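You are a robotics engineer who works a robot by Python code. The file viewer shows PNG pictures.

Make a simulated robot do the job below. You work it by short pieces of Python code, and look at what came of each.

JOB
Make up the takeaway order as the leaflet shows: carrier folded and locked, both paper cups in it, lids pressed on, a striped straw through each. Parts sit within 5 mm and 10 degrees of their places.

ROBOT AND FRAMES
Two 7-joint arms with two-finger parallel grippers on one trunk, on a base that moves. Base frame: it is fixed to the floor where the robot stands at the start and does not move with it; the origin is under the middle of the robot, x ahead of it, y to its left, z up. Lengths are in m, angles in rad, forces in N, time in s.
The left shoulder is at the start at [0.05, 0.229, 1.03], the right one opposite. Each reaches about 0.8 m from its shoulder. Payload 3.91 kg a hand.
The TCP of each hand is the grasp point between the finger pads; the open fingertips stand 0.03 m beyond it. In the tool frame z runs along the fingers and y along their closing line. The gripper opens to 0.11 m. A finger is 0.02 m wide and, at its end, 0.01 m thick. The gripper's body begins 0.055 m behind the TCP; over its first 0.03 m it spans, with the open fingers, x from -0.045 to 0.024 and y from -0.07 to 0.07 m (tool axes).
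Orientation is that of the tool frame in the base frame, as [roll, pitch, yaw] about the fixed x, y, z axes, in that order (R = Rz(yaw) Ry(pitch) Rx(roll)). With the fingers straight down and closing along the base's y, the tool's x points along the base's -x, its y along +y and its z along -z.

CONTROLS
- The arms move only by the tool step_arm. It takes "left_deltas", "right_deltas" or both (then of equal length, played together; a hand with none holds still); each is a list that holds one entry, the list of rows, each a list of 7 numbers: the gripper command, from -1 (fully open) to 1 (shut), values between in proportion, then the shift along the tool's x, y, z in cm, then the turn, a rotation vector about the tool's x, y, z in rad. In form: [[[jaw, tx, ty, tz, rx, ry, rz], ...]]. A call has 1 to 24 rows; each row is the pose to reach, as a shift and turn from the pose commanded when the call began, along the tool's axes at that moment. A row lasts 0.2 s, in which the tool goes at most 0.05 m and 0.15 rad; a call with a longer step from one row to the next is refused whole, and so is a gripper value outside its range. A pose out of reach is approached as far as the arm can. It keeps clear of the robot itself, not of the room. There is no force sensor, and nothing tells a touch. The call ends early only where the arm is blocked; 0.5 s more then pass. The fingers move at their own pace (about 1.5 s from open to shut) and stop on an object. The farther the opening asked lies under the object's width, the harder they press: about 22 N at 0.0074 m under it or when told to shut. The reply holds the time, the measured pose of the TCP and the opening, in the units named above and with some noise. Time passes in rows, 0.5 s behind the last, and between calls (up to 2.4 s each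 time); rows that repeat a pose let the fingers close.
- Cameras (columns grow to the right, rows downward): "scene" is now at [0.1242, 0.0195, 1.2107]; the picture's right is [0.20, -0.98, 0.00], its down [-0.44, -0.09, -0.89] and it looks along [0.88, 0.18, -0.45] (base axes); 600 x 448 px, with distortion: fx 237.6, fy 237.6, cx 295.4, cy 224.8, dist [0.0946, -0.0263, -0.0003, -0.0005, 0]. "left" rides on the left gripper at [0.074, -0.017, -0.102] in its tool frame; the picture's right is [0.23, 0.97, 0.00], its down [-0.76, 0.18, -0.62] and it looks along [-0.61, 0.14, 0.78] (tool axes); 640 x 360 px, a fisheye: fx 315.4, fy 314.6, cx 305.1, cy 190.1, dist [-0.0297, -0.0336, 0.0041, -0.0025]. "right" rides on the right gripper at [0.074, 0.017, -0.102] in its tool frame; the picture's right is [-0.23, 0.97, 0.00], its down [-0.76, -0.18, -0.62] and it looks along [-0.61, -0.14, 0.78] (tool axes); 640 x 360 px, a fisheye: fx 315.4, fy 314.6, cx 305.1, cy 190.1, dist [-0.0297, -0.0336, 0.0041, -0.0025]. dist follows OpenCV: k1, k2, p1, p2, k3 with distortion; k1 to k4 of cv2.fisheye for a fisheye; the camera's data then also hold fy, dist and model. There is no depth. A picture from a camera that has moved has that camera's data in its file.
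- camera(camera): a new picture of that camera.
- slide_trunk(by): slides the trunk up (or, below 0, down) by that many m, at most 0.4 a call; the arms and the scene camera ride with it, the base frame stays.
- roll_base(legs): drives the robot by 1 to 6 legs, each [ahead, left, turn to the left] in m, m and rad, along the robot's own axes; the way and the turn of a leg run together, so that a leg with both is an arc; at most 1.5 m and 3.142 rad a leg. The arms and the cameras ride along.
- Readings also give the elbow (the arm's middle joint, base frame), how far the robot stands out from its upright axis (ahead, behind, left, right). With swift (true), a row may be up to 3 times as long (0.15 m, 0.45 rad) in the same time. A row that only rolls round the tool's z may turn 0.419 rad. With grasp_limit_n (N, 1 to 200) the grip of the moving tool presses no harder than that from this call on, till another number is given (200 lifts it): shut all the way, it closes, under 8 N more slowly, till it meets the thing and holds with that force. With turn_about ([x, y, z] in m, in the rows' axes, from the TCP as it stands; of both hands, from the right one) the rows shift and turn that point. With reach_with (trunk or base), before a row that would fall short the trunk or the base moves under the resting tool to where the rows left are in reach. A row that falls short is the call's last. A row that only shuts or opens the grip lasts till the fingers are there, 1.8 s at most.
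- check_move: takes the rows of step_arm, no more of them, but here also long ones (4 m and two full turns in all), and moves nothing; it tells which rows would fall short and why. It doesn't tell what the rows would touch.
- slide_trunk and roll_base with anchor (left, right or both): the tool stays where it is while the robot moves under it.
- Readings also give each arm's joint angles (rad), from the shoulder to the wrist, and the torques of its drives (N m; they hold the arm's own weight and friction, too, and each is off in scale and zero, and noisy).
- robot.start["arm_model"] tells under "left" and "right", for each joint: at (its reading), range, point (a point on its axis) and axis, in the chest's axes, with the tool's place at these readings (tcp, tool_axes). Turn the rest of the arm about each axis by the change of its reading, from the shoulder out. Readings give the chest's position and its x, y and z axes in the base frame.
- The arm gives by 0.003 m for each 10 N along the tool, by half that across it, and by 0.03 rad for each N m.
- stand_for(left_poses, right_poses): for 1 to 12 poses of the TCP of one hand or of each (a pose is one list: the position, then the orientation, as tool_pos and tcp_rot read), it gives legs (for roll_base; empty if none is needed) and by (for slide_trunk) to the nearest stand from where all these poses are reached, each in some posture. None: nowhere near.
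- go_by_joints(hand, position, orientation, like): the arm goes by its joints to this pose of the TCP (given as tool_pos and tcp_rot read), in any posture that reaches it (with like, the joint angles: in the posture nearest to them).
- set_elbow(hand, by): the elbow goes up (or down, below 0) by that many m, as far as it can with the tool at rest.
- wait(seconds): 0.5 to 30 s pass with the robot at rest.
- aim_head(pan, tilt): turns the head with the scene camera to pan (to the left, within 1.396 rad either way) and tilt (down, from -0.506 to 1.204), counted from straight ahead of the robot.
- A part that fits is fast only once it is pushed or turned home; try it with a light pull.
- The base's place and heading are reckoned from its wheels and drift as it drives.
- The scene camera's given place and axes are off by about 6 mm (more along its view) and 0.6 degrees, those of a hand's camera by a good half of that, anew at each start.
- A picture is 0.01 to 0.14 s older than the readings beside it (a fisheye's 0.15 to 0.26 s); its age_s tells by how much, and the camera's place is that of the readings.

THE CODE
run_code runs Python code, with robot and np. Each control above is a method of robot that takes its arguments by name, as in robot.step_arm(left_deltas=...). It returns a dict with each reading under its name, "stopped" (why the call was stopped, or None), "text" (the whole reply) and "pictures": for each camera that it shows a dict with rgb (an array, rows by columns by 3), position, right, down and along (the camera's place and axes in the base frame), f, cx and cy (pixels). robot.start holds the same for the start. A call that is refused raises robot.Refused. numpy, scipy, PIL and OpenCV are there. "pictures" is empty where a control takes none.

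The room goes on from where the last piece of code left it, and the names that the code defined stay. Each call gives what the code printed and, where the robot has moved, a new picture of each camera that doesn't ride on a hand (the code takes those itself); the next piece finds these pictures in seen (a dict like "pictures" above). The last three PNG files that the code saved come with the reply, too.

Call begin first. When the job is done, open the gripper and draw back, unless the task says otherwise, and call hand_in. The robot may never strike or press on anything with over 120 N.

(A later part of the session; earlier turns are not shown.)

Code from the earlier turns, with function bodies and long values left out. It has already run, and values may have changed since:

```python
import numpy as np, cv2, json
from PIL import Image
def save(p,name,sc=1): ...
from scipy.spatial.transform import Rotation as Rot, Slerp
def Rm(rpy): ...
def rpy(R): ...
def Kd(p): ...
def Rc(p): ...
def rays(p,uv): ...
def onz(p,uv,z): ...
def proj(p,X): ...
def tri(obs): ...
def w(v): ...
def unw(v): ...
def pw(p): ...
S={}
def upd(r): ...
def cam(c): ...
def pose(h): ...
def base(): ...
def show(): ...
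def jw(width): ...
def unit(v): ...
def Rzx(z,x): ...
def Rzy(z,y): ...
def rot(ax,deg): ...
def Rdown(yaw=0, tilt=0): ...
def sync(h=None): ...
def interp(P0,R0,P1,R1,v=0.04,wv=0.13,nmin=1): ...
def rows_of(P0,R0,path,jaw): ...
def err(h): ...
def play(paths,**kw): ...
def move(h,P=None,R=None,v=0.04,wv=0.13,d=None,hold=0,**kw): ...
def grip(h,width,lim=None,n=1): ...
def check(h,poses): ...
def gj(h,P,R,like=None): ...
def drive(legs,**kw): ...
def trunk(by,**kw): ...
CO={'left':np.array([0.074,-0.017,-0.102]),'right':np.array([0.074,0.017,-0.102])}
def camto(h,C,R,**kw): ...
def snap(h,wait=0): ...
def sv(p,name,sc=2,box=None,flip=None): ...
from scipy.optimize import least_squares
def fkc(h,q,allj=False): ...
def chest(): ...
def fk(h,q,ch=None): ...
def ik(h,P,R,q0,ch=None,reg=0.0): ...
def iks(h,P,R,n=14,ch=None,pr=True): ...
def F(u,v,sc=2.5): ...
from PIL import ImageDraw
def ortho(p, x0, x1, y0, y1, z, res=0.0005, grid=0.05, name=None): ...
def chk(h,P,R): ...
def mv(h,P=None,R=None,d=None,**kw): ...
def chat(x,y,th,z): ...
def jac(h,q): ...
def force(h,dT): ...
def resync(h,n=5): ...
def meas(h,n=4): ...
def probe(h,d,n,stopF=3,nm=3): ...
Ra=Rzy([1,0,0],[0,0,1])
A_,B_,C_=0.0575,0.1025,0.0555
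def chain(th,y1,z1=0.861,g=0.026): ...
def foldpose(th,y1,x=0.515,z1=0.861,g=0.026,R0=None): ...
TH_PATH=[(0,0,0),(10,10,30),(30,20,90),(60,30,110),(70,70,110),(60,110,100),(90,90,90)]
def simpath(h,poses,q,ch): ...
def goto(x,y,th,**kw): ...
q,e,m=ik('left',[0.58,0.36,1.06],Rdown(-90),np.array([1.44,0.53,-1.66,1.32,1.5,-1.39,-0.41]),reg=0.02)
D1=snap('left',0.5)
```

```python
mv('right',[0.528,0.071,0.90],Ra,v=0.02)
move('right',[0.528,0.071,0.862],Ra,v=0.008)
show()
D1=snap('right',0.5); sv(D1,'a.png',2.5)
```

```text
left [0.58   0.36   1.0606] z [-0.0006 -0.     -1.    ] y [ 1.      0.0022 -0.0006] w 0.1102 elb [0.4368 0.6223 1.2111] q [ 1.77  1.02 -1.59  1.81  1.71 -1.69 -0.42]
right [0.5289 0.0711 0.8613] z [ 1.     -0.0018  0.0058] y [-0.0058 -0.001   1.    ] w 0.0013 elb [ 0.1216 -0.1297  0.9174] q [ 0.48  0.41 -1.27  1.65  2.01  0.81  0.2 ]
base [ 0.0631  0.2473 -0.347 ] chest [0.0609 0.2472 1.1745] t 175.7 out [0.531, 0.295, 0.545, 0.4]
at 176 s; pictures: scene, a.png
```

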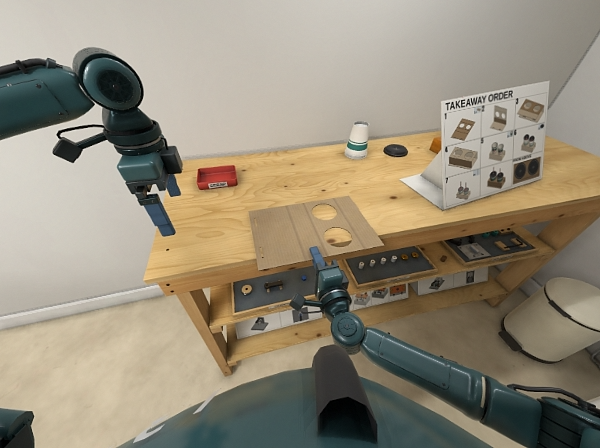

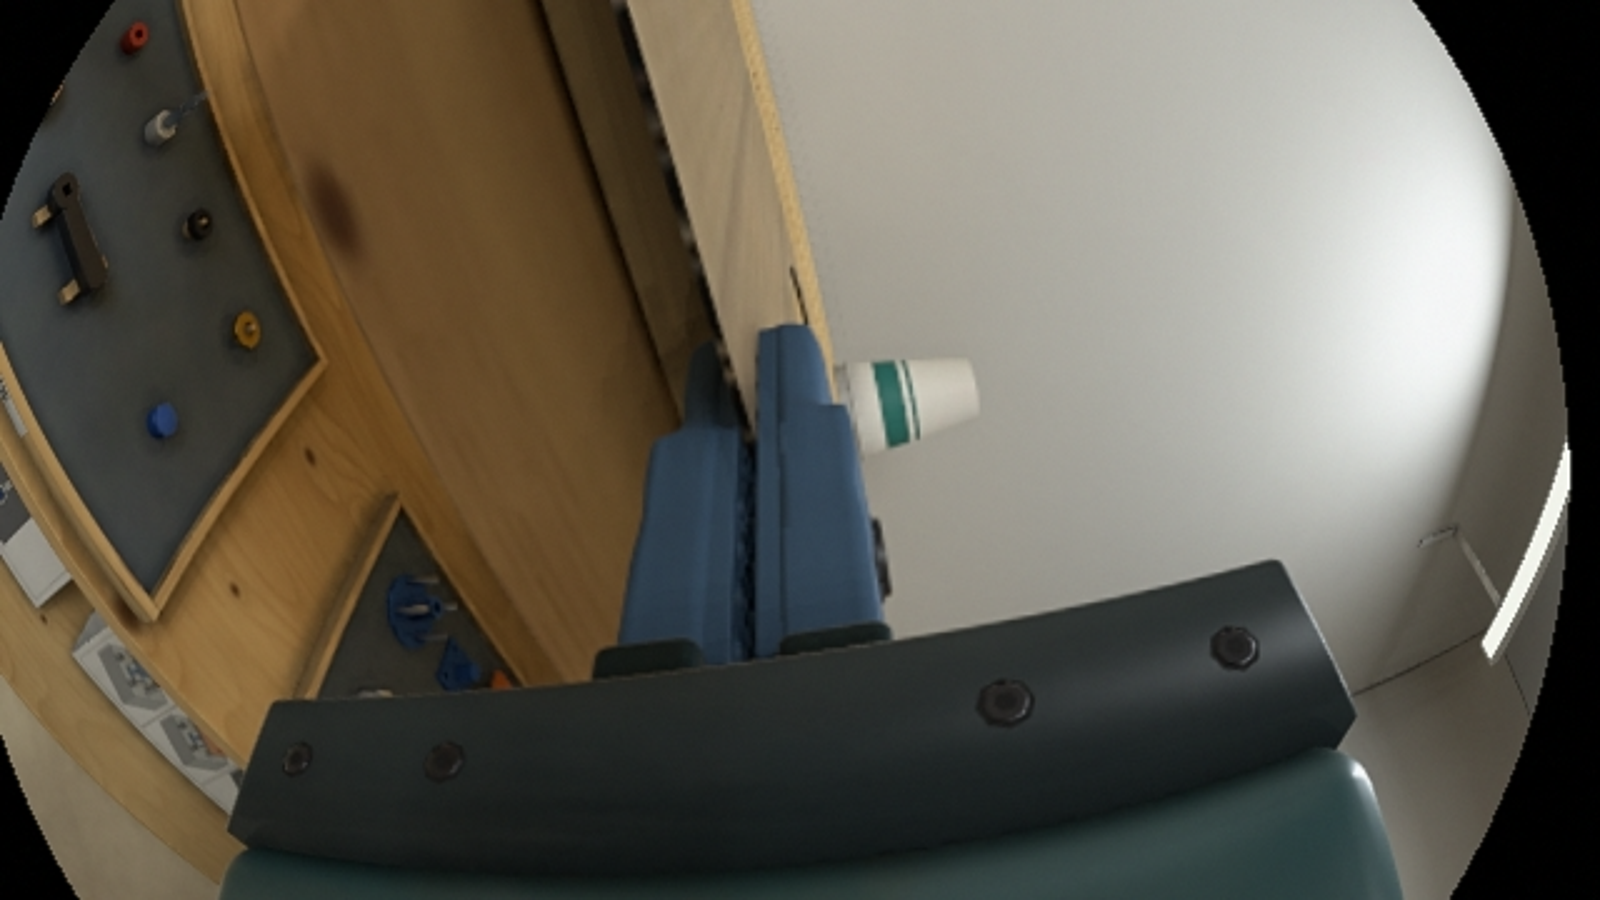

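```python
grip('right',0.04)
move('right',d=[-0.06,0,0],v=0.02)
grip('right',0.11)
mv('right',[0.45,-0.2,0.95],Ra)
def shot(h):
    upd(robot.wait(seconds=0.5)); p=cam(h); P,R=pose(h); p['P']=P; p['R']=R; p['h']=h; p['q']=np.array(S[h+'_joint angles']); p['w']=S[h+'_gripper_width']
    return p
CAL={'left':[],'right':[]}
for P,R in [([0.66,0.33,1.0],Rdown(-90)),([0.66,0.27,0.94],Rdown(-90,10)),([0.67,0.33,0.95],Rdown(-125,10)),([0.62,0.36,0.98],Rdown(-55,15)),([0.62,0.30,1.05],Rdown(-50,-8)),([0.62,0.29,0.95],Rdown(-10,10)),([0.62,0.22,0.97],Rdown(30,10)),([0.62,0.2,0.95],Rdown(65,10)),([0.68,0.30,1.04],Rdown(0,0))]:
    if mv('left',P,R): CAL['left'].append(shot('left'))
print(len(CAL['left'])); show()
ims=[ortho(p,0.5,0.9,0.0,0.5,0.860,0.00125) for p in CAL['left']]
while len(ims)%3: ims.append(ims[0]*0)
Image.fromarray(np.vstack([np.hstack(ims[i:i+3]) for i in range(0,len(ims),3)])).save('a.png')
```

```text
right width 0.0404
right width 0.1098
9
left [0.6805 0.2995 1.0399] z [ 0.004  -0.0006 -1.    ] y [ 0.0014  1.     -0.0006] w 0.1102 elb [0.4867 0.5277 1.1969] q [ 1.61  0.68 -1.5   1.27  1.57 -1.67  0.93]
right [ 0.4505 -0.199   0.9513] z [1.     0.0002 0.0058] y [-0.0058  0.001   1.    ] w 0.1098 elb [-0.0007 -0.2708  1.0745] q [ 0.48  1.2  -1.07  1.88  1.78  0.52  0.9 ]
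base [ 0.0631  0.2473 -0.347 ] chest [0.0599 0.2468 1.1851] t 200.0 out [0.61, 0.295, 0.473, 0.579]
at 200 s; pictures: scene, a.png
```

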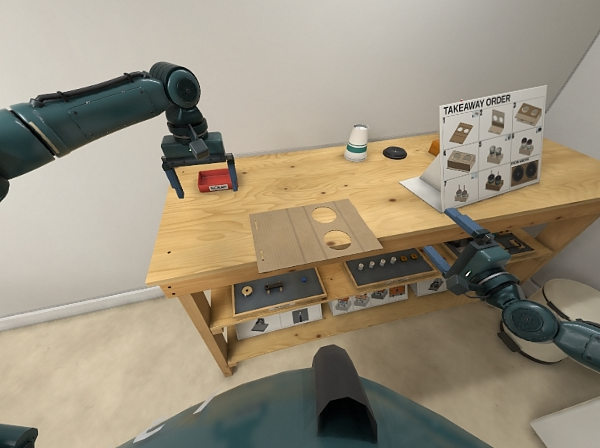

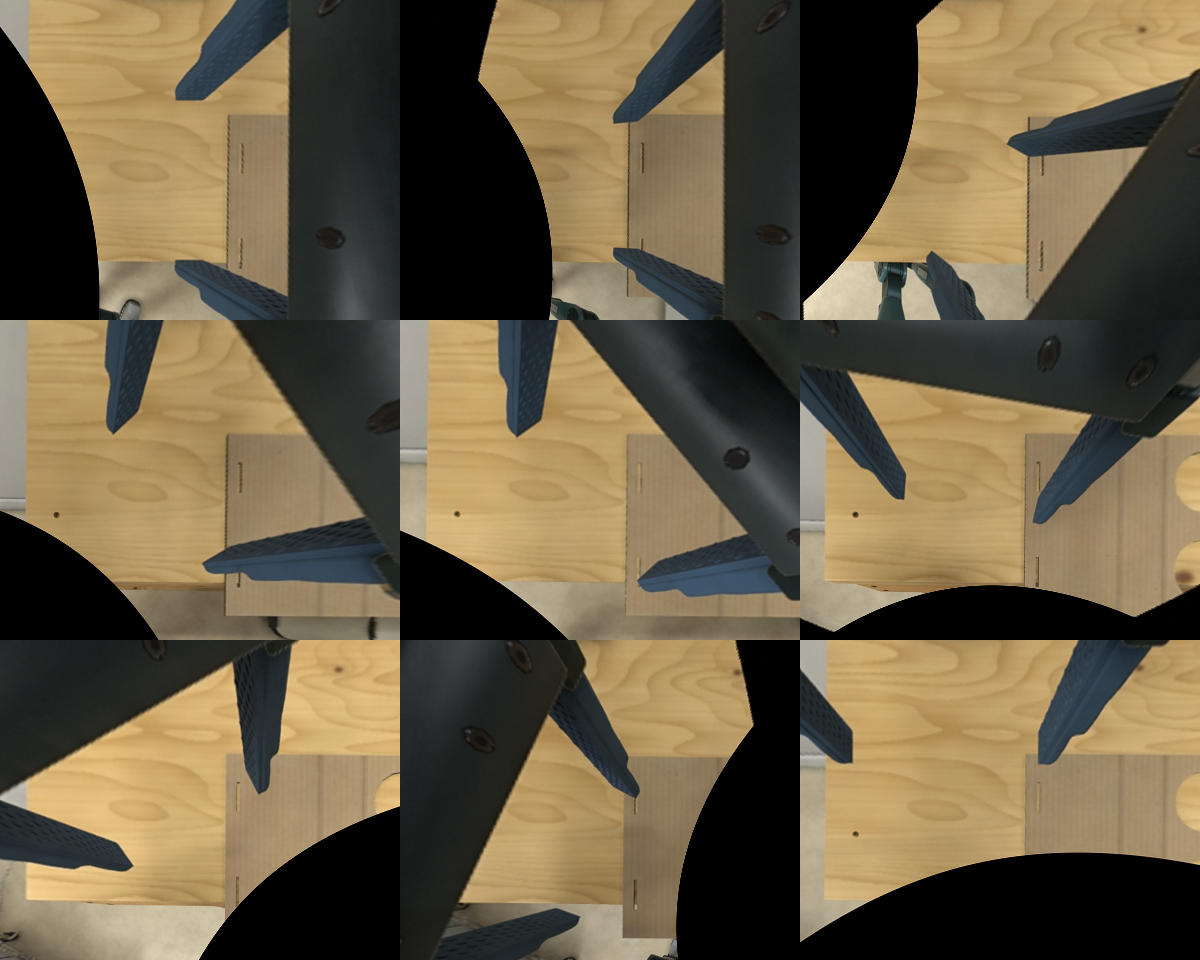

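```python
mv('left',[0.55,0.45,1.1],Rdown(-40))
mv('right',[0.47,-0.12,1.02],Ra)
o=iks('right',[0.55,-0.1,1.02],Rdown(0,10),n=10)
print({k:np.round(v,4) for k,v in [('C',CAL['left'][0]['R'].T@(CAL['left'][0]['position']-CAL['left'][0]['P'])),('Rc',CAL['left'][0]['R'].T@Rc(CAL['left'][0]))]})
print({k:np.round(v,4) for k,v in [('C',CAL['left'][3]['R'].T@(CAL['left'][3]['position']-CAL['left'][3]['P'])),('Rc',CAL['left'][3]['R'].T@Rc(CAL['left'][3]))]})
```

```text
[ 1.67  0.54 -1.65  1.34  1.58 -1.4   0.46] margin 0.61 elbow [ 0.24 -0.21  1.21]
[ 1.68  0.54 -1.68  1.34 -1.54  1.38 -2.68] margin 0.32 elbow [ 0.24 -0.21  1.21]
{'C': array([ 0.0728, -0.0175, -0.1014]), 'Rc': array([[ 0.2263, -0.7621, -0.6066],
       [ 0.9741,  0.176 ,  0.1423],
       [-0.0018, -0.6231,  0.7821]])}
{'C': array([ 0.0741, -0.0185, -0.1006]), 'Rc': array([[ 0.2274, -0.7615, -0.6069],
       [ 0.9739,  0.178 ,  0.1416],
       [ 0.0002, -0.6232,  0.782 ]])}
at 203 s; pictures: scene
```

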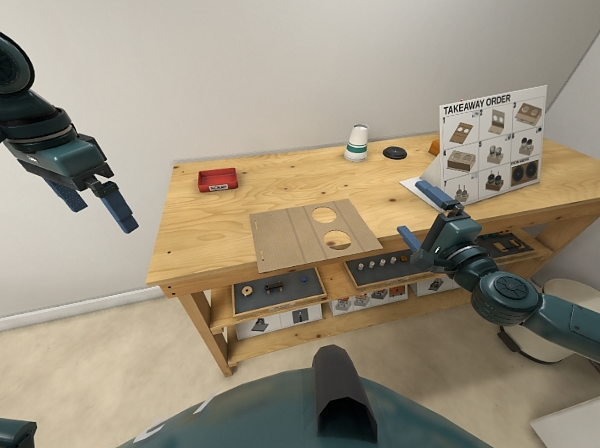

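```python
gj('right',[0.55,-0.1,1.02],Rdown(0,10),like=[1.67,0.54,-1.65,1.34,1.58,-1.4,0.46])
CAL['right'].append(shot('right'))
for P,R in [([0.62,-0.1,0.95],Rdown(0,10)),([0.62,-0.14,0.96],Rdown(35,12)),([0.60,-0.17,0.97],Rdown(70,10)),([0.60,-0.12,1.04],Rdown(40,0)),([0.62,-0.05,0.96],Rdown(-35,12)),([0.60,-0.0,0.98],Rdown(-70,8)),([0.66,-0.08,1.0],Rdown(-20,22)),([0.60,-0.05,1.06],Rdown(-5,2))]:
    if mv('right',P,R): 
        CAL['right'].append(shot('right')); p=CAL['right'][-1]
        print(p['P']-P, p['position']-R@CO['right']-P)
ims=[ortho(p,0.5,0.9,-0.3,0.2,0.860,0.00125) for p in CAL['right']]
while len(ims)%3: ims.append(ims[0]*0)
Image.fromarray(np.vstack([np.hstack(ims[i:i+3]) for i in range(0,len(ims),3)])).save('a.png')
```

```text
[ 0.0013  0.0002 -0.0013] [-0.0006  0.0018 -0.0014]
[0.0009 0.0013 0.0004] [ 0.0018  0.0007 -0.0018]
[-0.0002  0.0004 -0.0002] [-0.0004 -0.0002 -0.0019]
[-0.0006 -0.0004  0.0009] [ 0.0008  0.0003 -0.0005]
[ 0.0003  0.0002 -0.0001] [ 0.0003 -0.0021 -0.0008]
[ 0.0001 -0.0001  0.0006] [ 0.001  -0.0022  0.0001]
[-0.0002 -0.0022  0.0001] [-0.0009 -0.0011 -0.0012]
[0.002  0.001  0.0002] [ 0.0004  0.0001 -0.001 ]
at 223 s; pictures: scene, a.png
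```

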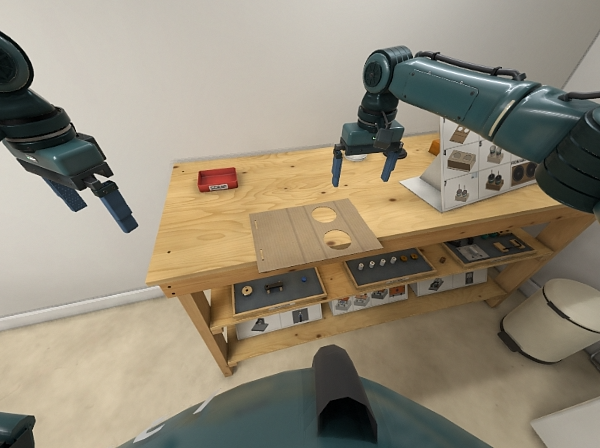

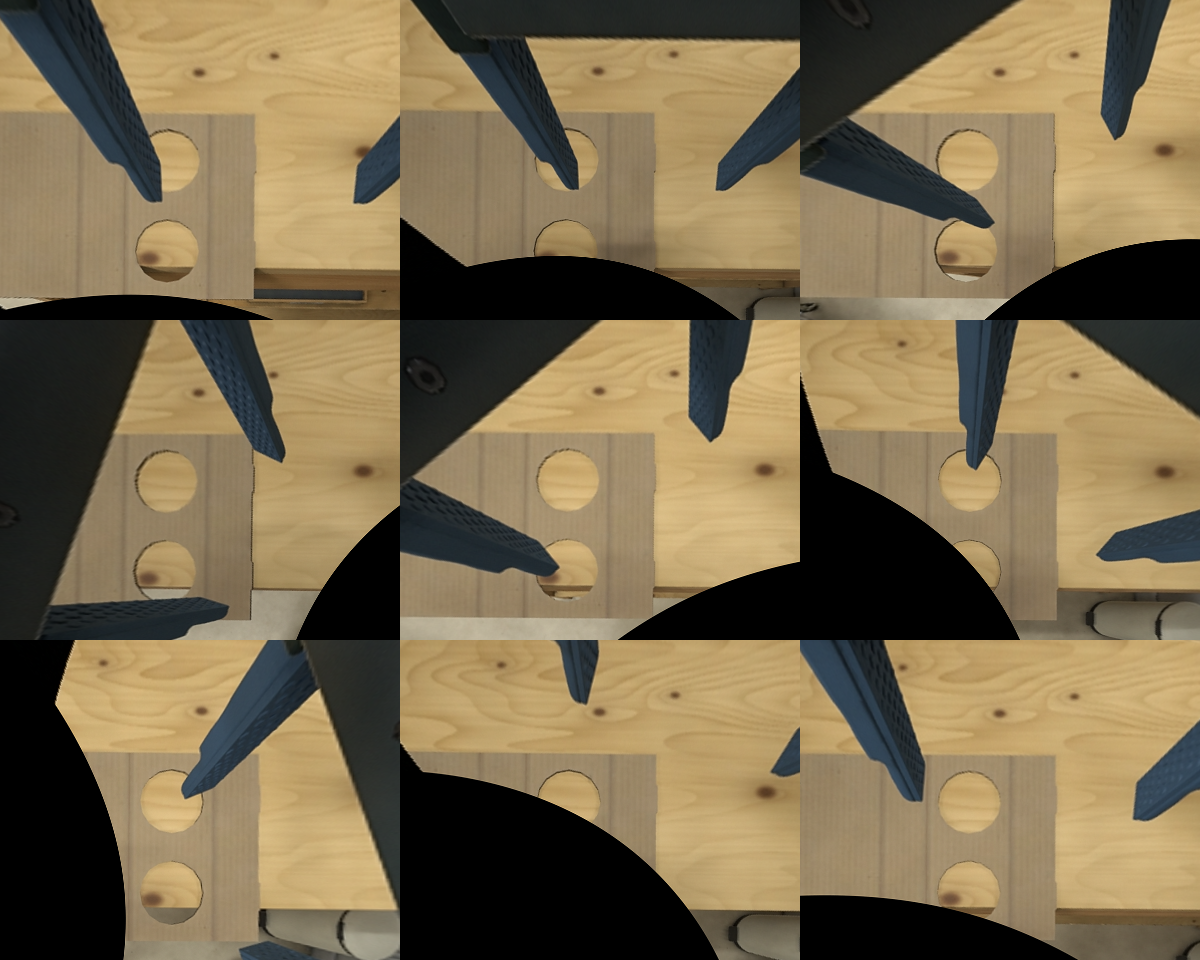

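```python
ZT=0.860
def woodmask(im,x1,y1,res):
    h=cv2.cvtColor(im,cv2.COLOR_RGB2HSV); r,g,b=[im[...,i].astype(int) for i in range(3)]
    m=((r>g)&(g>b)&(r>60)&(r-b>20)).astype(np.uint8)
    X=x1-np.arange(im.shape[0])[:,None]*res; Y=y1-np.arange(im.shape[1])[None,:]*res
    m=cv2.morphologyEx(m,cv2.MORPH_CLOSE,np.ones((9,9),np.uint8))
    m&=((X>0.58)&(X<0.93)&(Y<0.455)&(Y>-0.30)&~((X<0.768)&(Y<0.226)&(Y>-0.128))).astype(np.uint8)
    return m
def tracks_of(ps,y0,y1,res=0.0006,hw=22,sr=14):
    x0,x1=0.55,0.95; G=[];M=[]
    for p in ps:
        im=ortho(p,x0,x1,y0,y1,ZT,res); m=woodmask(im,x1,y1,res)
        g=np.log(im.astype(np.float32).mean(2)+5); g=cv2.GaussianBlur(g,(0,0),1.5)-cv2.GaussianBlur(g,(0,0),8)
        G.append(g); M.append(cv2.erode(m,np.ones((2*hw+15,2*hw+15),np.uint8),borderValue=0))
    tr=[]
    for r in range(hw+sr,G[0].shape[0]-hw-sr,20):
        for c in range(hw+sr,G[0].shape[1]-hw-sr,20):
            vs=[i for i in range(len(ps)) if M[i][r,c]]
            if len(vs)<2: continue
            X=np.array([x1-r*res,y1-c*res,ZT]); vs.sort(key=lambda i:np.linalg.norm(ps[i]['position']-X))
            T=G[vs[0]][r-hw:r+hw+1,c-hw:c+hw+1]
            gx,gy=np.gradient(T); ev=np.linalg.eigvalsh([[(gx*gx).sum(),(gx*gy).sum()],[(gx*gy).sum(),(gy*gy).sum()]])
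            if ev[0]/ev[1]<0.13: continue
            ob=[(vs[0],proj(ps[vs[0]],X)[0])]
            for i in vs[1:]:
                n=cv2.matchTemplate(G[i][r-hw-sr:r+hw+sr+1,c-hw-sr:c+hw+sr+1],T,cv2.TM_CCOEFF_NORMED)
                a,b=np.unravel_index(n.argmax(),n.shape)
                if n[a,b]<0.85 or min(a,b)==0 or max(a,b)==2*sr: continue
                nb=n[a-1:a+2,b-1:b+2]; g_=np.array([nb[2,1]-nb[0,1],nb[1,2]-nb[1,0]])/2
                H=np.array([[nb[2,1]+nb[0,1]-2*nb[1,1],(nb[2,2]+nb[0,0]-nb[0,2]-nb[2,0])/4],[0,nb[1,2]+nb[1,0]-2*nb[1,1]]]);H[1,0]=H[0,1]
                dd=-np.linalg.solve(H,g_)
                if np.abs(dd).max()>1.5: continue
                ob.append((i,proj(ps[i],X+[-(a-sr+dd[0])*res,-(b-sr+dd[1])*res,0])[0]))
            if len(ob)>1: tr.append(ob)
    return tr
def calib(h,y0,y1,fixz=None):
    ps=CAL[h]; tr=tracks_of(ps,y0,y1); print(h,len(tr),'tracks',sum(map(len,tr)),np.bincount([i for t in tr for i,_ in t]))
    vi=np.array([i for t in tr for i,_ in t]); ti=np.array([k for k,t in enumerate(tr) for _ in t])
    dc=np.array([Rc(ps[i]).T@rays(ps[i],[uv])[0] for t in tr for i,uv in t])
    RC=np.array([Rc(p) for p in ps]); PC=np.array([p['position'] for p in ps]); n=len(ps)
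    def f(x,raw=False):
        e=x[7:].reshape(n,6)
        Rv=Rot.from_rotvec(e[:,3:]).as_matrix()@RC@Rot.from_rotvec(x[3:6]).as_matrix(); Pv=PC+RC@x[:3]+e[:,:3]
        v=np.einsum('nij,nj->ni',Rv[vi],dc); o=Pv[vi]; X=(o+v*((ZT+x[6]-o[:,2])/v[:,2])[:,None])[:,:2]
        mean=np.c_[np.bincount(ti,X[:,0]),np.bincount(ti,X[:,1])]/np.bincount(ti)[:,None]
        r=(X-mean[ti]).ravel()
        if raw: return r
        r=r/0.0003; r=r/np.sqrt(np.sqrt(1+r*r))
        return np.r_[r,x[:3]/0.004,x[3:6]/0.006,x[6]/0.0007,(e[:,:3]/0.0004).ravel(),(e[:,3:]/0.0008).ravel()]
    s=least_squares(f,np.zeros(7+6*n),x_scale=0.001)
    x=s.x; cov=np.linalg.inv(s.jac.T@s.jac)
    print('rms before %.2f after %.2f mm'%(1000*np.std(f(x*0,True)),1000*np.std(f(x,True))))
    print('dt',x[:3]*1000,'dr deg',np.degrees(x[3:6]),'dz',x[6]*1000,'sd',np.sqrt(np.diag(cov))[:7]*1000)
    print(np.round(x[7:].reshape(n,6)*1000,1))
    return x[:6]
XL=calib('left',0.0,0.5); XR=calib('right',-0.33,0.25)
```

```text
left 183 tracks 617 [ 52  66 139  51  33  26  84  71  95]
rms before 1.37 after 0.31 mm
dt [-0.7048 -0.3454 -2.2507] dr deg [ 0.1628  0.168  -0.3179] dz -0.3539836221683499 sd [0.393  0.4927 0.8569 0.4448 1.8164 1.7599 0.6093]
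[[-0.3  0.  -0.5  0.   0.6 -0. ]
 [-0.1  0.1 -0.7  0.3  0.2 -0.3]
 [ 0.5 -0.  -0.2  0.2  0.4 -0.1]
 [ 0.1 -0.6  0.5 -0.6 -0.2  0.2]
 [-0.3  0.   0.2 -0.3  0.2  0.9]
 [ 0.3 -0.5 -0.1 -0.  -0.4 -0.4]
 [-1.1  0.9  0.9  1.1  0.5 -0.2]
 [ 0.8 -0.3  0.3 -1.  -0.5 -0.1]
 [ 0.1  0.3 -0.4  1.6  0.2  0. ]]
right 243 tracks 978 [106  73  88  76  86 142  78 207 122]
rms before 1.17 after 0.19 mm
dt [ 0.0941 -4.531   1.8383] dr deg [-0.4894  0.1473 -0.084 ] dz -0.11843803841463861 sd [0.4263 0.4988 0.7311 0.4465 1.6857 1.4797 0.641 ]
[[ 1.  -0.1 -0.3 -1.   0.3  0.8]
 [ 0.7 -0.5 -0.4 -1.5  0.1 -1.4]
 [-1.1 -0.1  1.1  1.2 -0.9  0.7]
 [ 0.5 -0.   0.8 -0.1 -1.   0.3]
 [-0.8  0.3 -0.3  0.3  0.7  0.3]
 [-0.5 -0.1  0.1 -0.7 -0.3  0.3]
 [-0.2  0.4 -0.8  1.5  0.2 -0.7]
 [ 0.3  0.1 -0.4  1.1  0.   0.5]
 [ 0.   0.   0.3  1.2 -0.6 -0.9]]
at 223 s; pictures: none, as the robot has not moved
```

```python
HE0={};HE={}
for h,x in (('left',XL),('right',XR)):
    ps=CAL[h]
    t=np.array([p['R'].T@(p['position']-p['P']) for p in ps]); Rr=Rot.from_matrix(np.array([p['R'].T@Rc(p) for p in ps]))
    print(h,t.mean(0),t.std(0),(Rr*Rr.mean().inv()).as_rotvec().std(0))
    t=t.mean(0); Rr=Rr.mean().as_matrix(); HE0[h]=(t,Rr)
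    HE[h]=(t+Rr@x[:3],Rr@Rot.from_rotvec(x[3:6]).as_matrix()); print(HE[h][0])
def setcam(p,P,R):
    t,Rr=HE[p['h']]; q=dict(p); q['P']=P;q['R']=R; q['position']=P+R@t; M=R@Rr
    q['right'],q['down'],q['along']=M[:,0],M[:,1],M[:,2]; return q
def fix(p):
    t,Rr=HE0[p['h']]; R2=Rot.from_matrix(Rc(p)).as_matrix()@Rr.T; R=Rot.from_matrix(np.array([R2,p['R']])).mean().as_matrix()
    P=0.5*(p['P']+p['position']-R@t)
    return setcam(p,P,R)
def look(h): return fix(shot(h))
def intool(p): return setcam(p,np.zeros(3),np.eye(3))
def draw(p,name,lines=[],pts=[],sc=3,box=None,flip=False):
    box=box or (0,0,p['rgb'].shape[1],p['rgb'].shape[0])
    im=Image.fromarray(p['rgb']).crop(box); im=im.resize((int(im.width*sc),int(im.height*sc)),Image.BICUBIC); d=ImageDraw.Draw(im)
    cols=[(255,0,0),(0,255,0),(0,255,255),(255,0,255),(255,255,0),(0,0,255)]
    T=lambda X:(proj(p,X)+.5-np.array(box[:2]))*sc-.5
    for k,L in enumerate(lines):
        L=np.array(L,float); L=np.vstack([np.linspace(a,b,6) for a,b in zip(L[:-1],L[1:])]); d.line([tuple(u) for u in T(L)],fill=cols[k%6],width=1)
    for k,X in enumerate(pts):
        u,v=T(X)[0]; d.ellipse([u-3,v-3,u+3,v+3],outline=cols[k%6])
    if flip: im=im.rotate(180)
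    if name: im.save(name)
    return im
def pads(wd): return [[[0.01,s*wd/2,-0.02],[0.01,s*wd/2,0.03],[-0.01,s*wd/2,0.03],[-0.01,s*wd/2,-0.02]] for s in(1,-1)]
for h,nm in(('left','a.png'),('right','b.png')):
    p=intool(CAL[h][1]); draw(p,nm,pads(p['w']),sc=4,box=(130,70,490,230))
```

```text
left [ 0.074  -0.0179 -0.101 ] [0.0013 0.0009 0.0007] [0.0011 0.0014 0.001 ]
[ 0.0755 -0.019  -0.1025]
right [ 0.0741  0.0167 -0.1009] [0.0012 0.001  0.0007] [0.0015 0.0011 0.0013]
[ 0.0764  0.0174 -0.0967]
at 223 s; pictures: a.png, b.png
```

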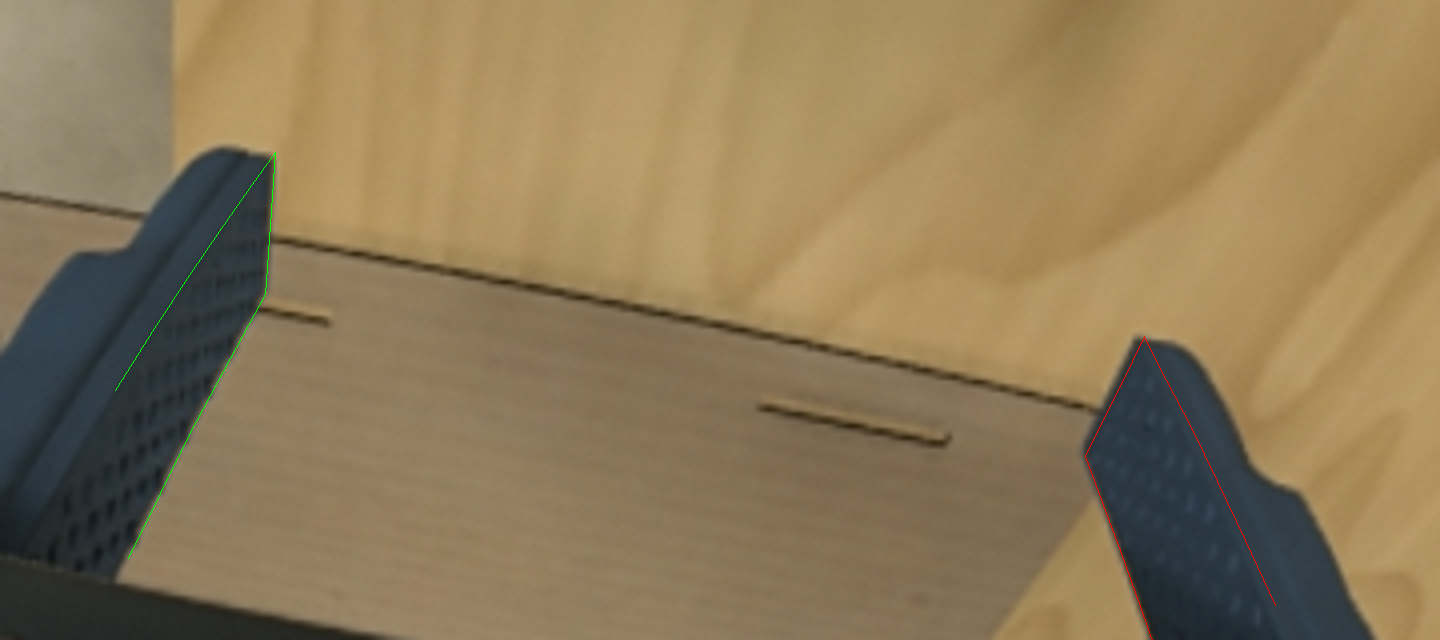

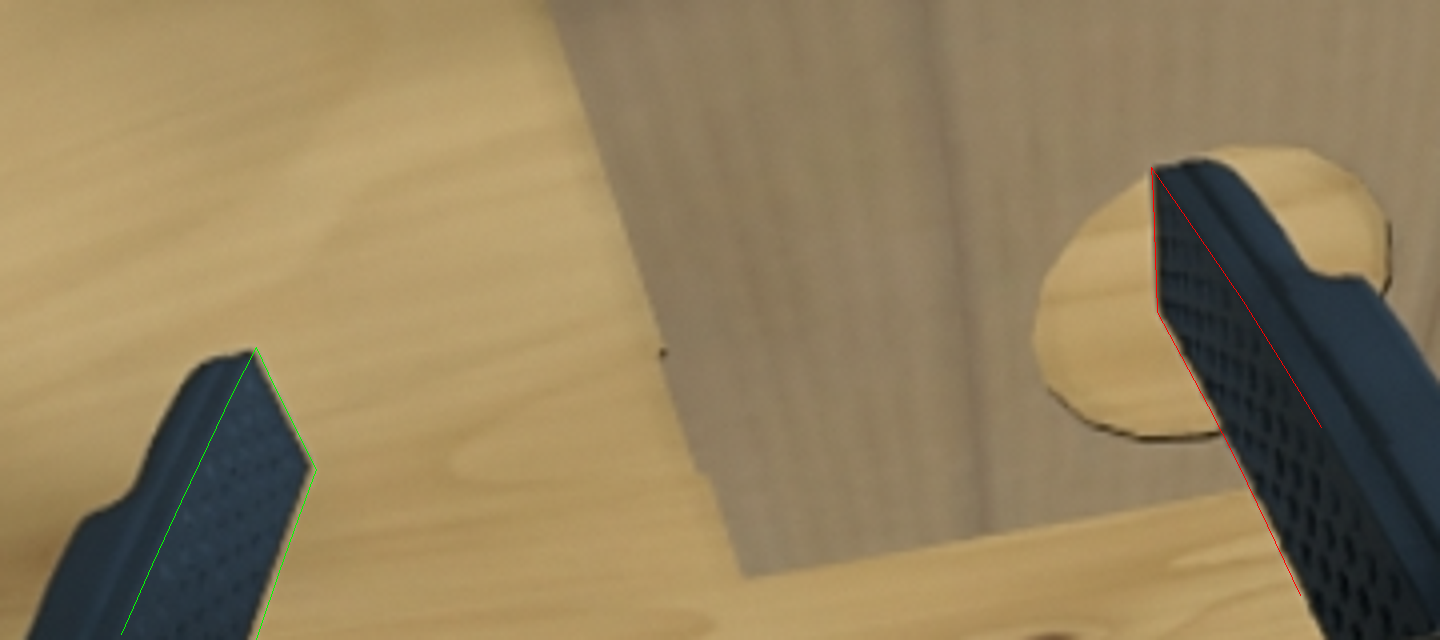

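```python
ortho(fix(CAL['left'][3]),0.5,0.78,0.0,0.25,0.862,0.00025,grid=0.02,name='a.png')
ortho(fix(CAL['right'][4]),0.5,0.78,-0.14,0.13,0.862,0.00025,grid=0.02,name='b.png')
ortho(fix(CAL['right'][2]),0.56,0.78,-0.14,0.03,0.862,0.0002,grid=0.02,name='c.png');
```

```text
at 223 s; pictures: a.png, b.png, c.png
```

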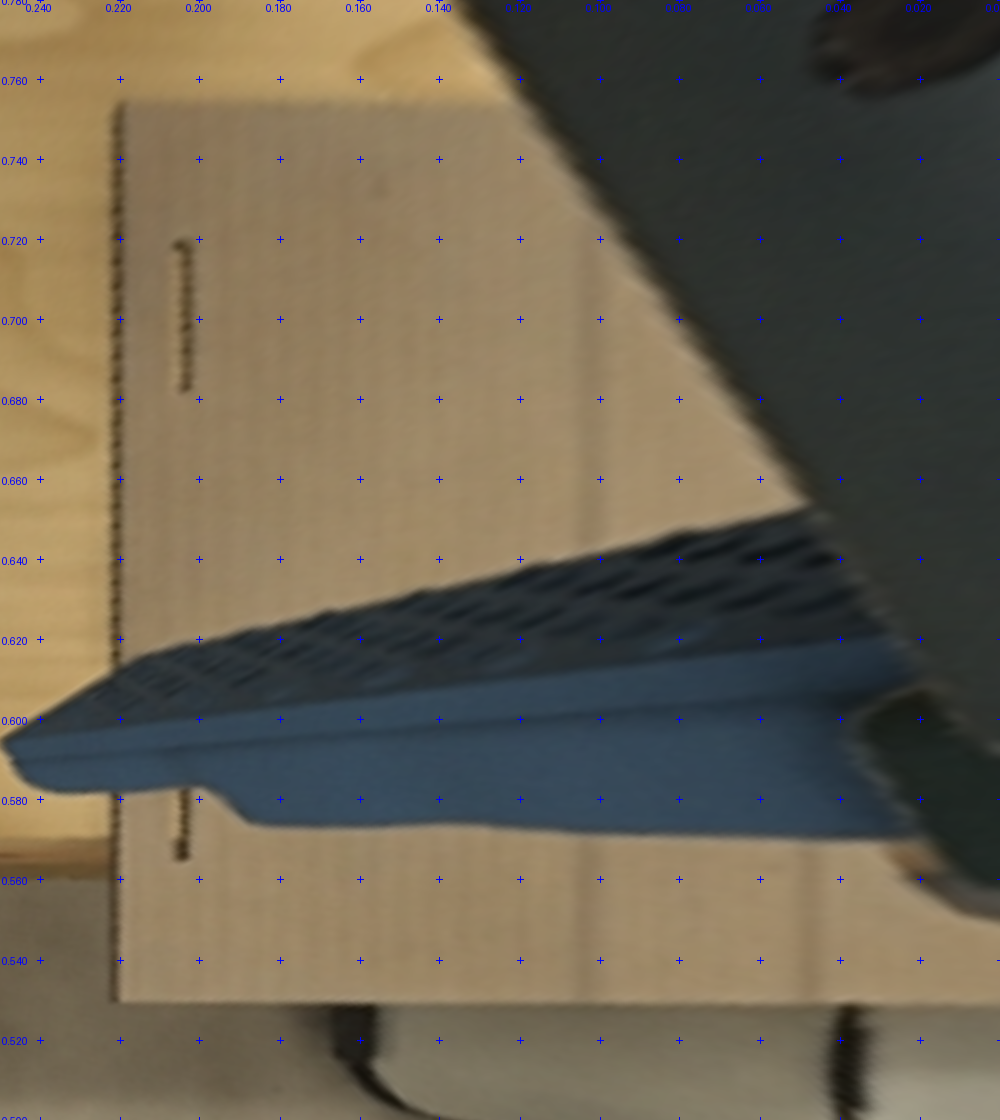

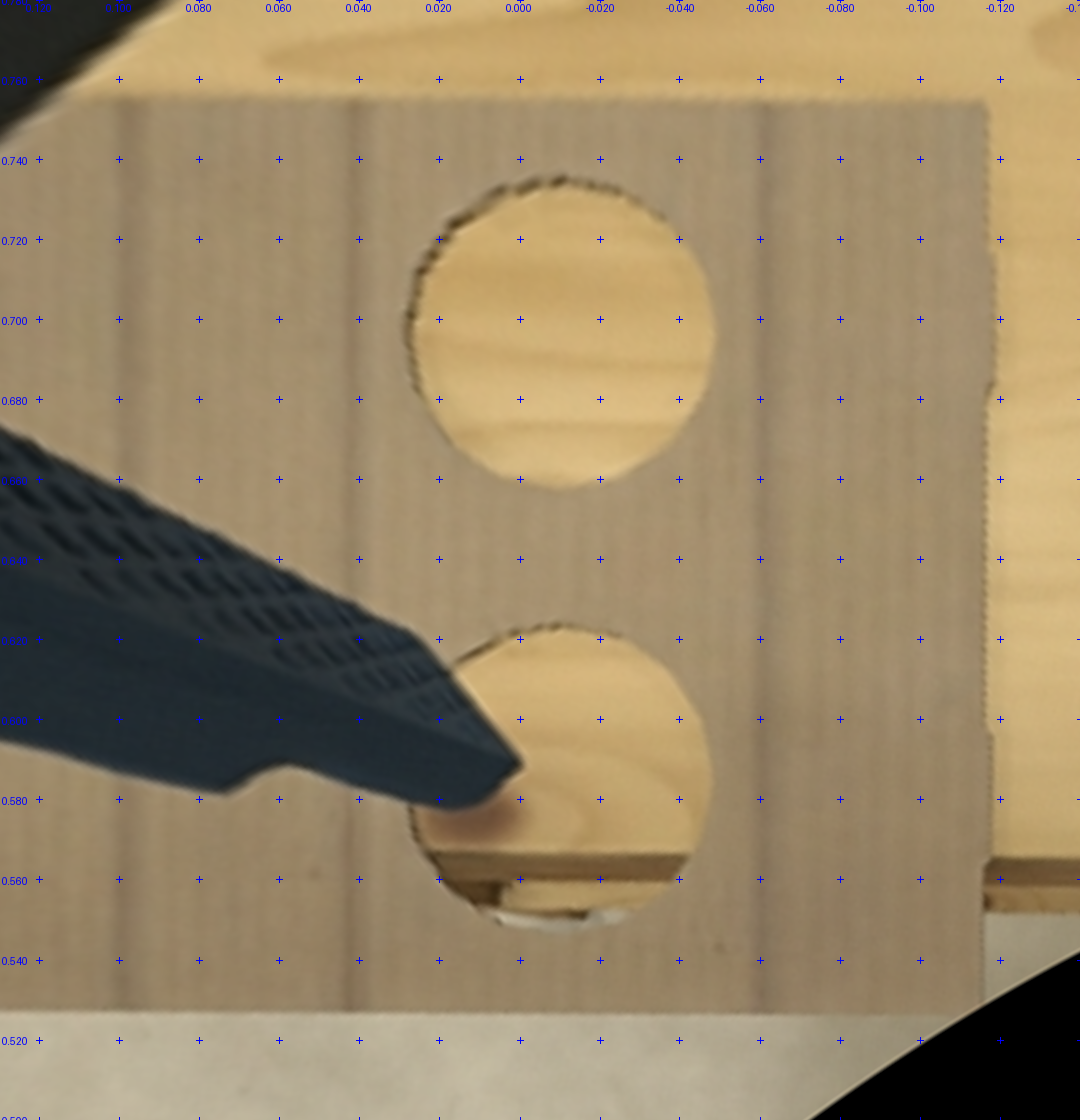

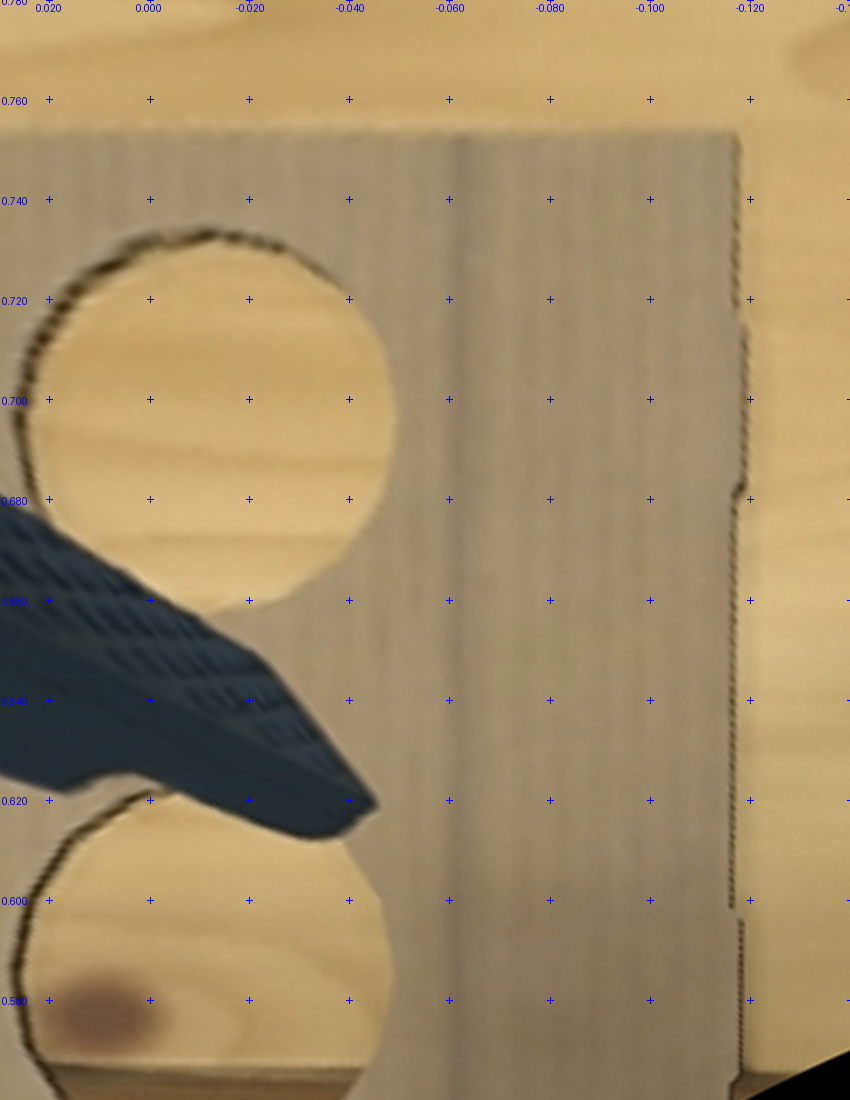

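```python
mv('right',[0.50,-0.05,1.05],Rdown(0,15))
o=iks('right',[0.46,0.07,0.98],Ra,n=14)
print()
for q0,m in o:
    ps=[(np.array([0.527,0.098-0.028*np.cos(t),0.861+0.028*np.sin(t)]),rot([1,0,0],-np.degrees(t))@Ra) for t in np.radians([0,40,80,120])]
    r=simpath('right',ps,q0,None); print(np.round(r[0][0],2),np.round(r[-1][0],2),round(min(a[2] for a in r),2),round(max(a[1] for a in r),3))
```

```text
[ 0.33  0.53 -1.1   2.16  2.3   0.9  -0.29] margin 0.35 elbow [ 0.07 -0.15  0.93]
[-0.17  0.08 -0.55  2.16 -0.5  -0.45  2.  ] margin 0.35 elbow [-0.01  0.01  0.88]
[ 1.31  0.49 -2.12  2.16 -0.63 -1.52 -2.75] margin 0.25 elbow [ 0.24 -0.2   1.1 ]
[-0.35 -0.32 -0.32  2.16 -2.82  0.41 -2.27] margin 0.04 elbow [-0.01  0.14  0.91]

[ 0.38  0.37 -1.16  1.61  1.93  0.72  0.19] [ 0.63  0.35 -1.49  1.66  2.14  1.   -1.91] 0.73 0.001
[-0.1  -0.15 -0.36  1.61 -0.52  0.    1.92] [ 0.09  0.09 -0.78  1.66 -1.27 -0.45  0.85] 0.26 0.001
[ 1.08  0.33 -2.1   1.61 -0.79 -1.3  -2.52] [ 1.58  0.2  -2.55  1.31 -1.53 -0.64 -2.98] 0.02 1.949
[-0.1  -0.14 -0.36  1.61 -2.53 -0.   -2.35] [ 0.54  0.49 -1.01  1.75 -2.84  0.39 -2.98] 0.02 1.201
at 224 s; pictures: scene
```

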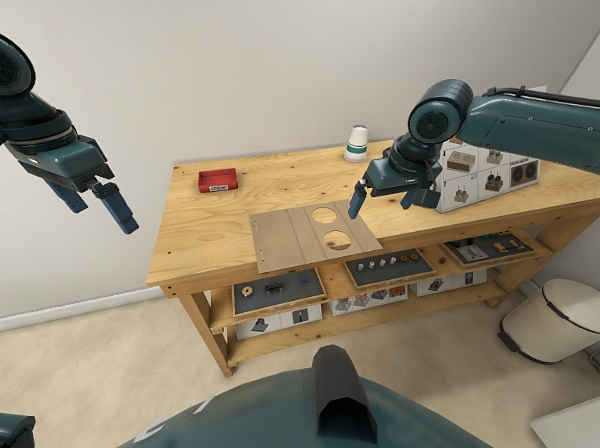

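```python
gj('right',[0.47,0.0,0.99],Ra,like=[0.45,0.6,-1.2,2.05,2.2,0.9,-0.1])
grip('right',0.04)
mv('right',[0.47,0.07,0.861],Ra)
RLh=Rdown(-90,35)
def tipc(R,corner): return R@np.array([corner,0,0.03])
grip('left',0.08)
Pl=np.array([0.655,0.1025+0.072,0.862])-tipc(RLh,0.01); print(Pl)
mv('left',Pl+[0,0,0.06],RLh)
mv('left',Pl+[0,0,0.004],RLh,v=0.015)
probe('left',[0,0,-0.001],12,stopF=7,nm=2)
show()
```

```text
right width 0.04
left width 0.0801
[0.655  0.1835 0.8923]
0 cmd [0.655  0.1835 0.8953] meas [0.6543 0.1831 0.8949] fk [0.6546 0.1826 0.8951] F [ 0.7 -0.9 -0.4]
1 cmd [0.655  0.1835 0.8943] meas [0.6547 0.1837 0.8936] fk [0.6552 0.1829 0.8945] F [ 0.4 -0.4 -0.2]
2 cmd [0.655  0.1835 0.8933] meas [0.6546 0.1824 0.8929] fk [0.655  0.1827 0.8932] F [ 0.5 -0.9 -0.4]
3 cmd [0.655  0.1835 0.8923] meas [0.6544 0.1834 0.8919] fk [0.6553 0.1831 0.8921] F [ 0.9 -1.  -0.2]
4 cmd [0.655  0.1835 0.8913] meas [0.6545 0.1839 0.8917] fk [0.6554 0.1839 0.8918] F [ 0.2 -0.8  2.5]
5 cmd [0.655  0.1835 0.8903] meas [0.6545 0.1839 0.8916] fk [0.6556 0.1832 0.8932] F [ 0.8 -1.5  3.7]
6 cmd [0.655  0.1835 0.8893] meas [0.6545 0.1839 0.8916] fk [0.6552 0.1836 0.8921] F [ 0.3 -0.9  5.4]
7 cmd [0.655  0.1835 0.8883] meas [0.6551 0.1833 0.8918] fk [0.6553 0.1831 0.8925] F [-0.3 -0.3  7.2]
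left [0.6551 0.1833 0.8918] z [-0.002  -0.5761 -0.8173] y [ 1.     -0.003  -0.0003] w 0.0801 elb [0.4717 0.5257 1.0945] q [ 1.18  0.66 -1.38  1.28  1.71 -0.96 -0.76]
right [0.4698 0.0701 0.8614] z [ 1.     -0.0028  0.0028] y [-0.0028  0.001   1.    ] w 0.04 elb [ 0.0775 -0.1421  0.9216] q [ 0.34  0.5  -1.26  1.78  1.91  0.85  0.2 ]
base [ 0.0631  0.2473 -0.347 ] chest [0.0613 0.2473 1.1865] t 247.0 out [0.636, 0.295, 0.47, 0.425]
at 247 s; pictures: scene
```

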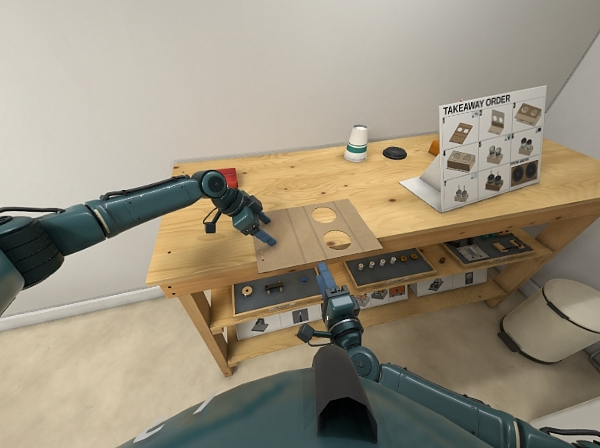

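```python
Y1=0.098; Z1=0.861
def pose1(t,r=0.028,x=0.527):
    return np.array([x,Y1-r*np.cos(np.radians(t)),Z1+r*np.sin(np.radians(t))]),rot([1,0,0],-t)@Ra
mv('right',*pose1(0),v=0.015)
grip('right',0.0)
pa=[pose1(t) for t in np.arange(5,111,5)]
print(check('right',pa))
T0=meas('right',3)[2]
play({'right':pa[:10]})
print(meas('right',3)[2]-T0)
show()
sv(cam('scene'),'a.png',5,box=(190,140,410,330))
D1=look('left'); sv(D1,'b.png',2,flip=True)
```

```text
right width 0.0016
every row is in reach
[-0.8067  0.97   -0.6033 -2.2133  0.39   -0.3333 -0.1933]
left [0.6552 0.1832 0.8918] z [-0.     -0.5761 -0.8173] y [ 1.     -0.0019  0.0013] w 0.0801 elb [0.4717 0.5257 1.0945] q [ 1.18  0.66 -1.38  1.28  1.71 -0.95 -0.76]
right [0.5271 0.0807 0.8839] z [ 1.     -0.0017 -0.0008] y [0.0018 0.765  0.6441] w 0.0016 elb [ 0.141  -0.1417  0.9439] q [ 0.57  0.42 -1.38  1.68  2.1   0.91 -0.68]
base [ 0.0631  0.2473 -0.347 ] chest [0.0611 0.2473 1.1868] t 254.7 out [0.636, 0.295, 0.469, 0.399]
at 255 s; pictures: scene, a.png, b.png
```

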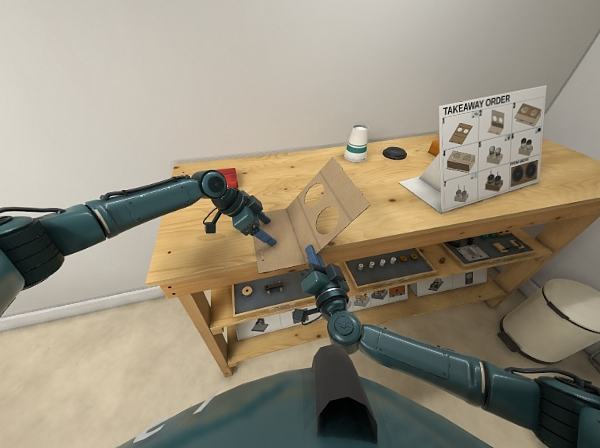

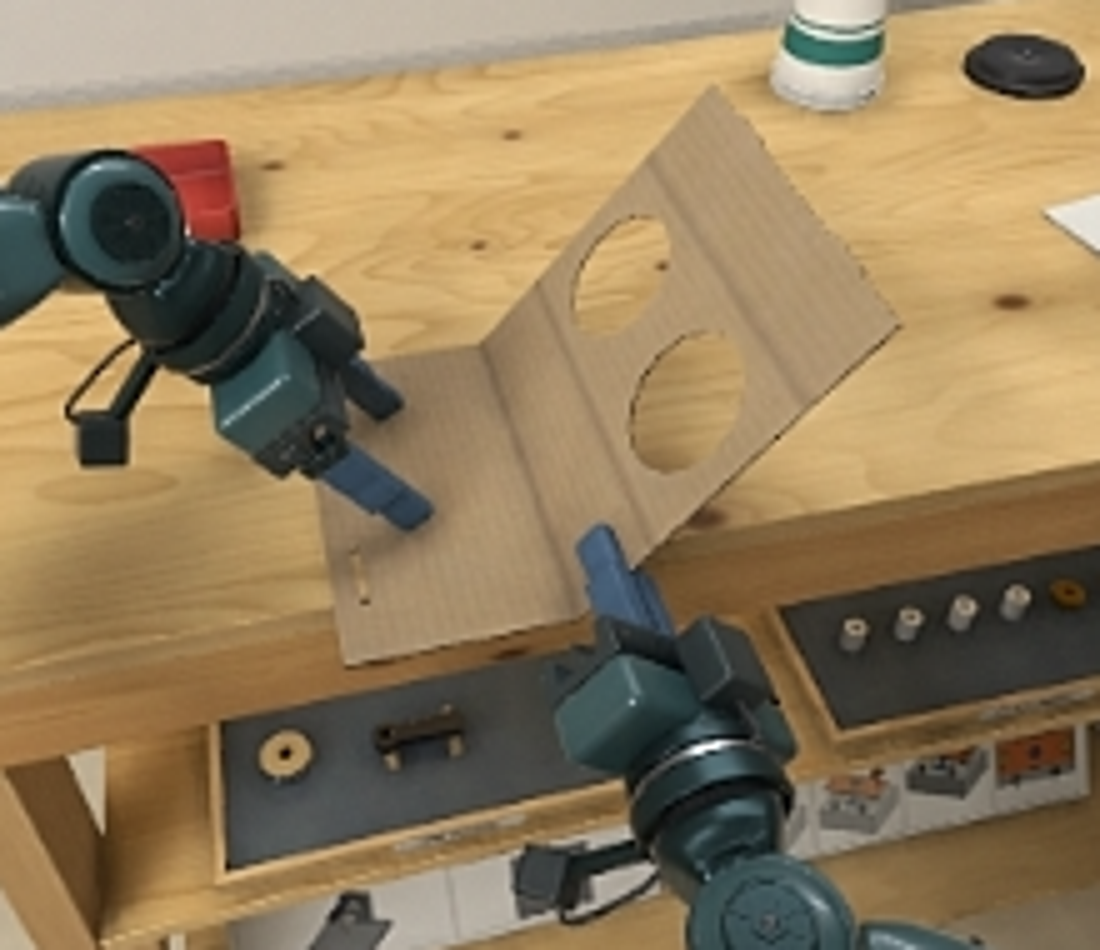

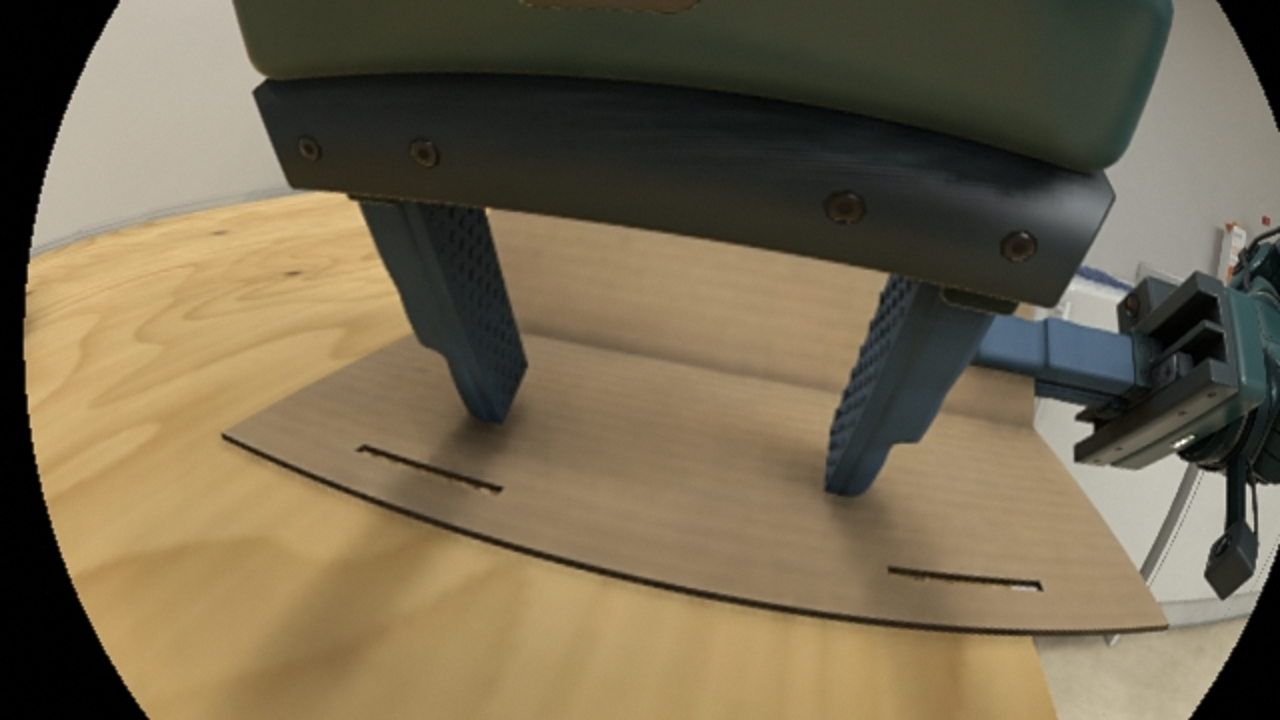

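```python
play({'right':pa[10:]})
print(meas('right',3)[2]-T0)
s1=cam('scene'); sv(s1,'a.png',4,box=(190,120,410,330))
play({'right':[pose1(t) for t in (105,100,95,90)]})
print(meas('right',3)[2]-T0)
grip('right',0.07)
s2=cam('scene'); sv(s2,'b.png',4,box=(190,120,410,330))
D1=look('right'); sv(D1,'c.png',2)
```

```text
[-0.7233  2.53   -0.1967 -3.2367  0.52    0.1767 -0.0967]
[-0.4233  1.52   -0.2567 -2.63    0.5033 -0.05   -0.0633]
right width 0.07
at 264 s; pictures: scene, a.png, b.png, c.png
```

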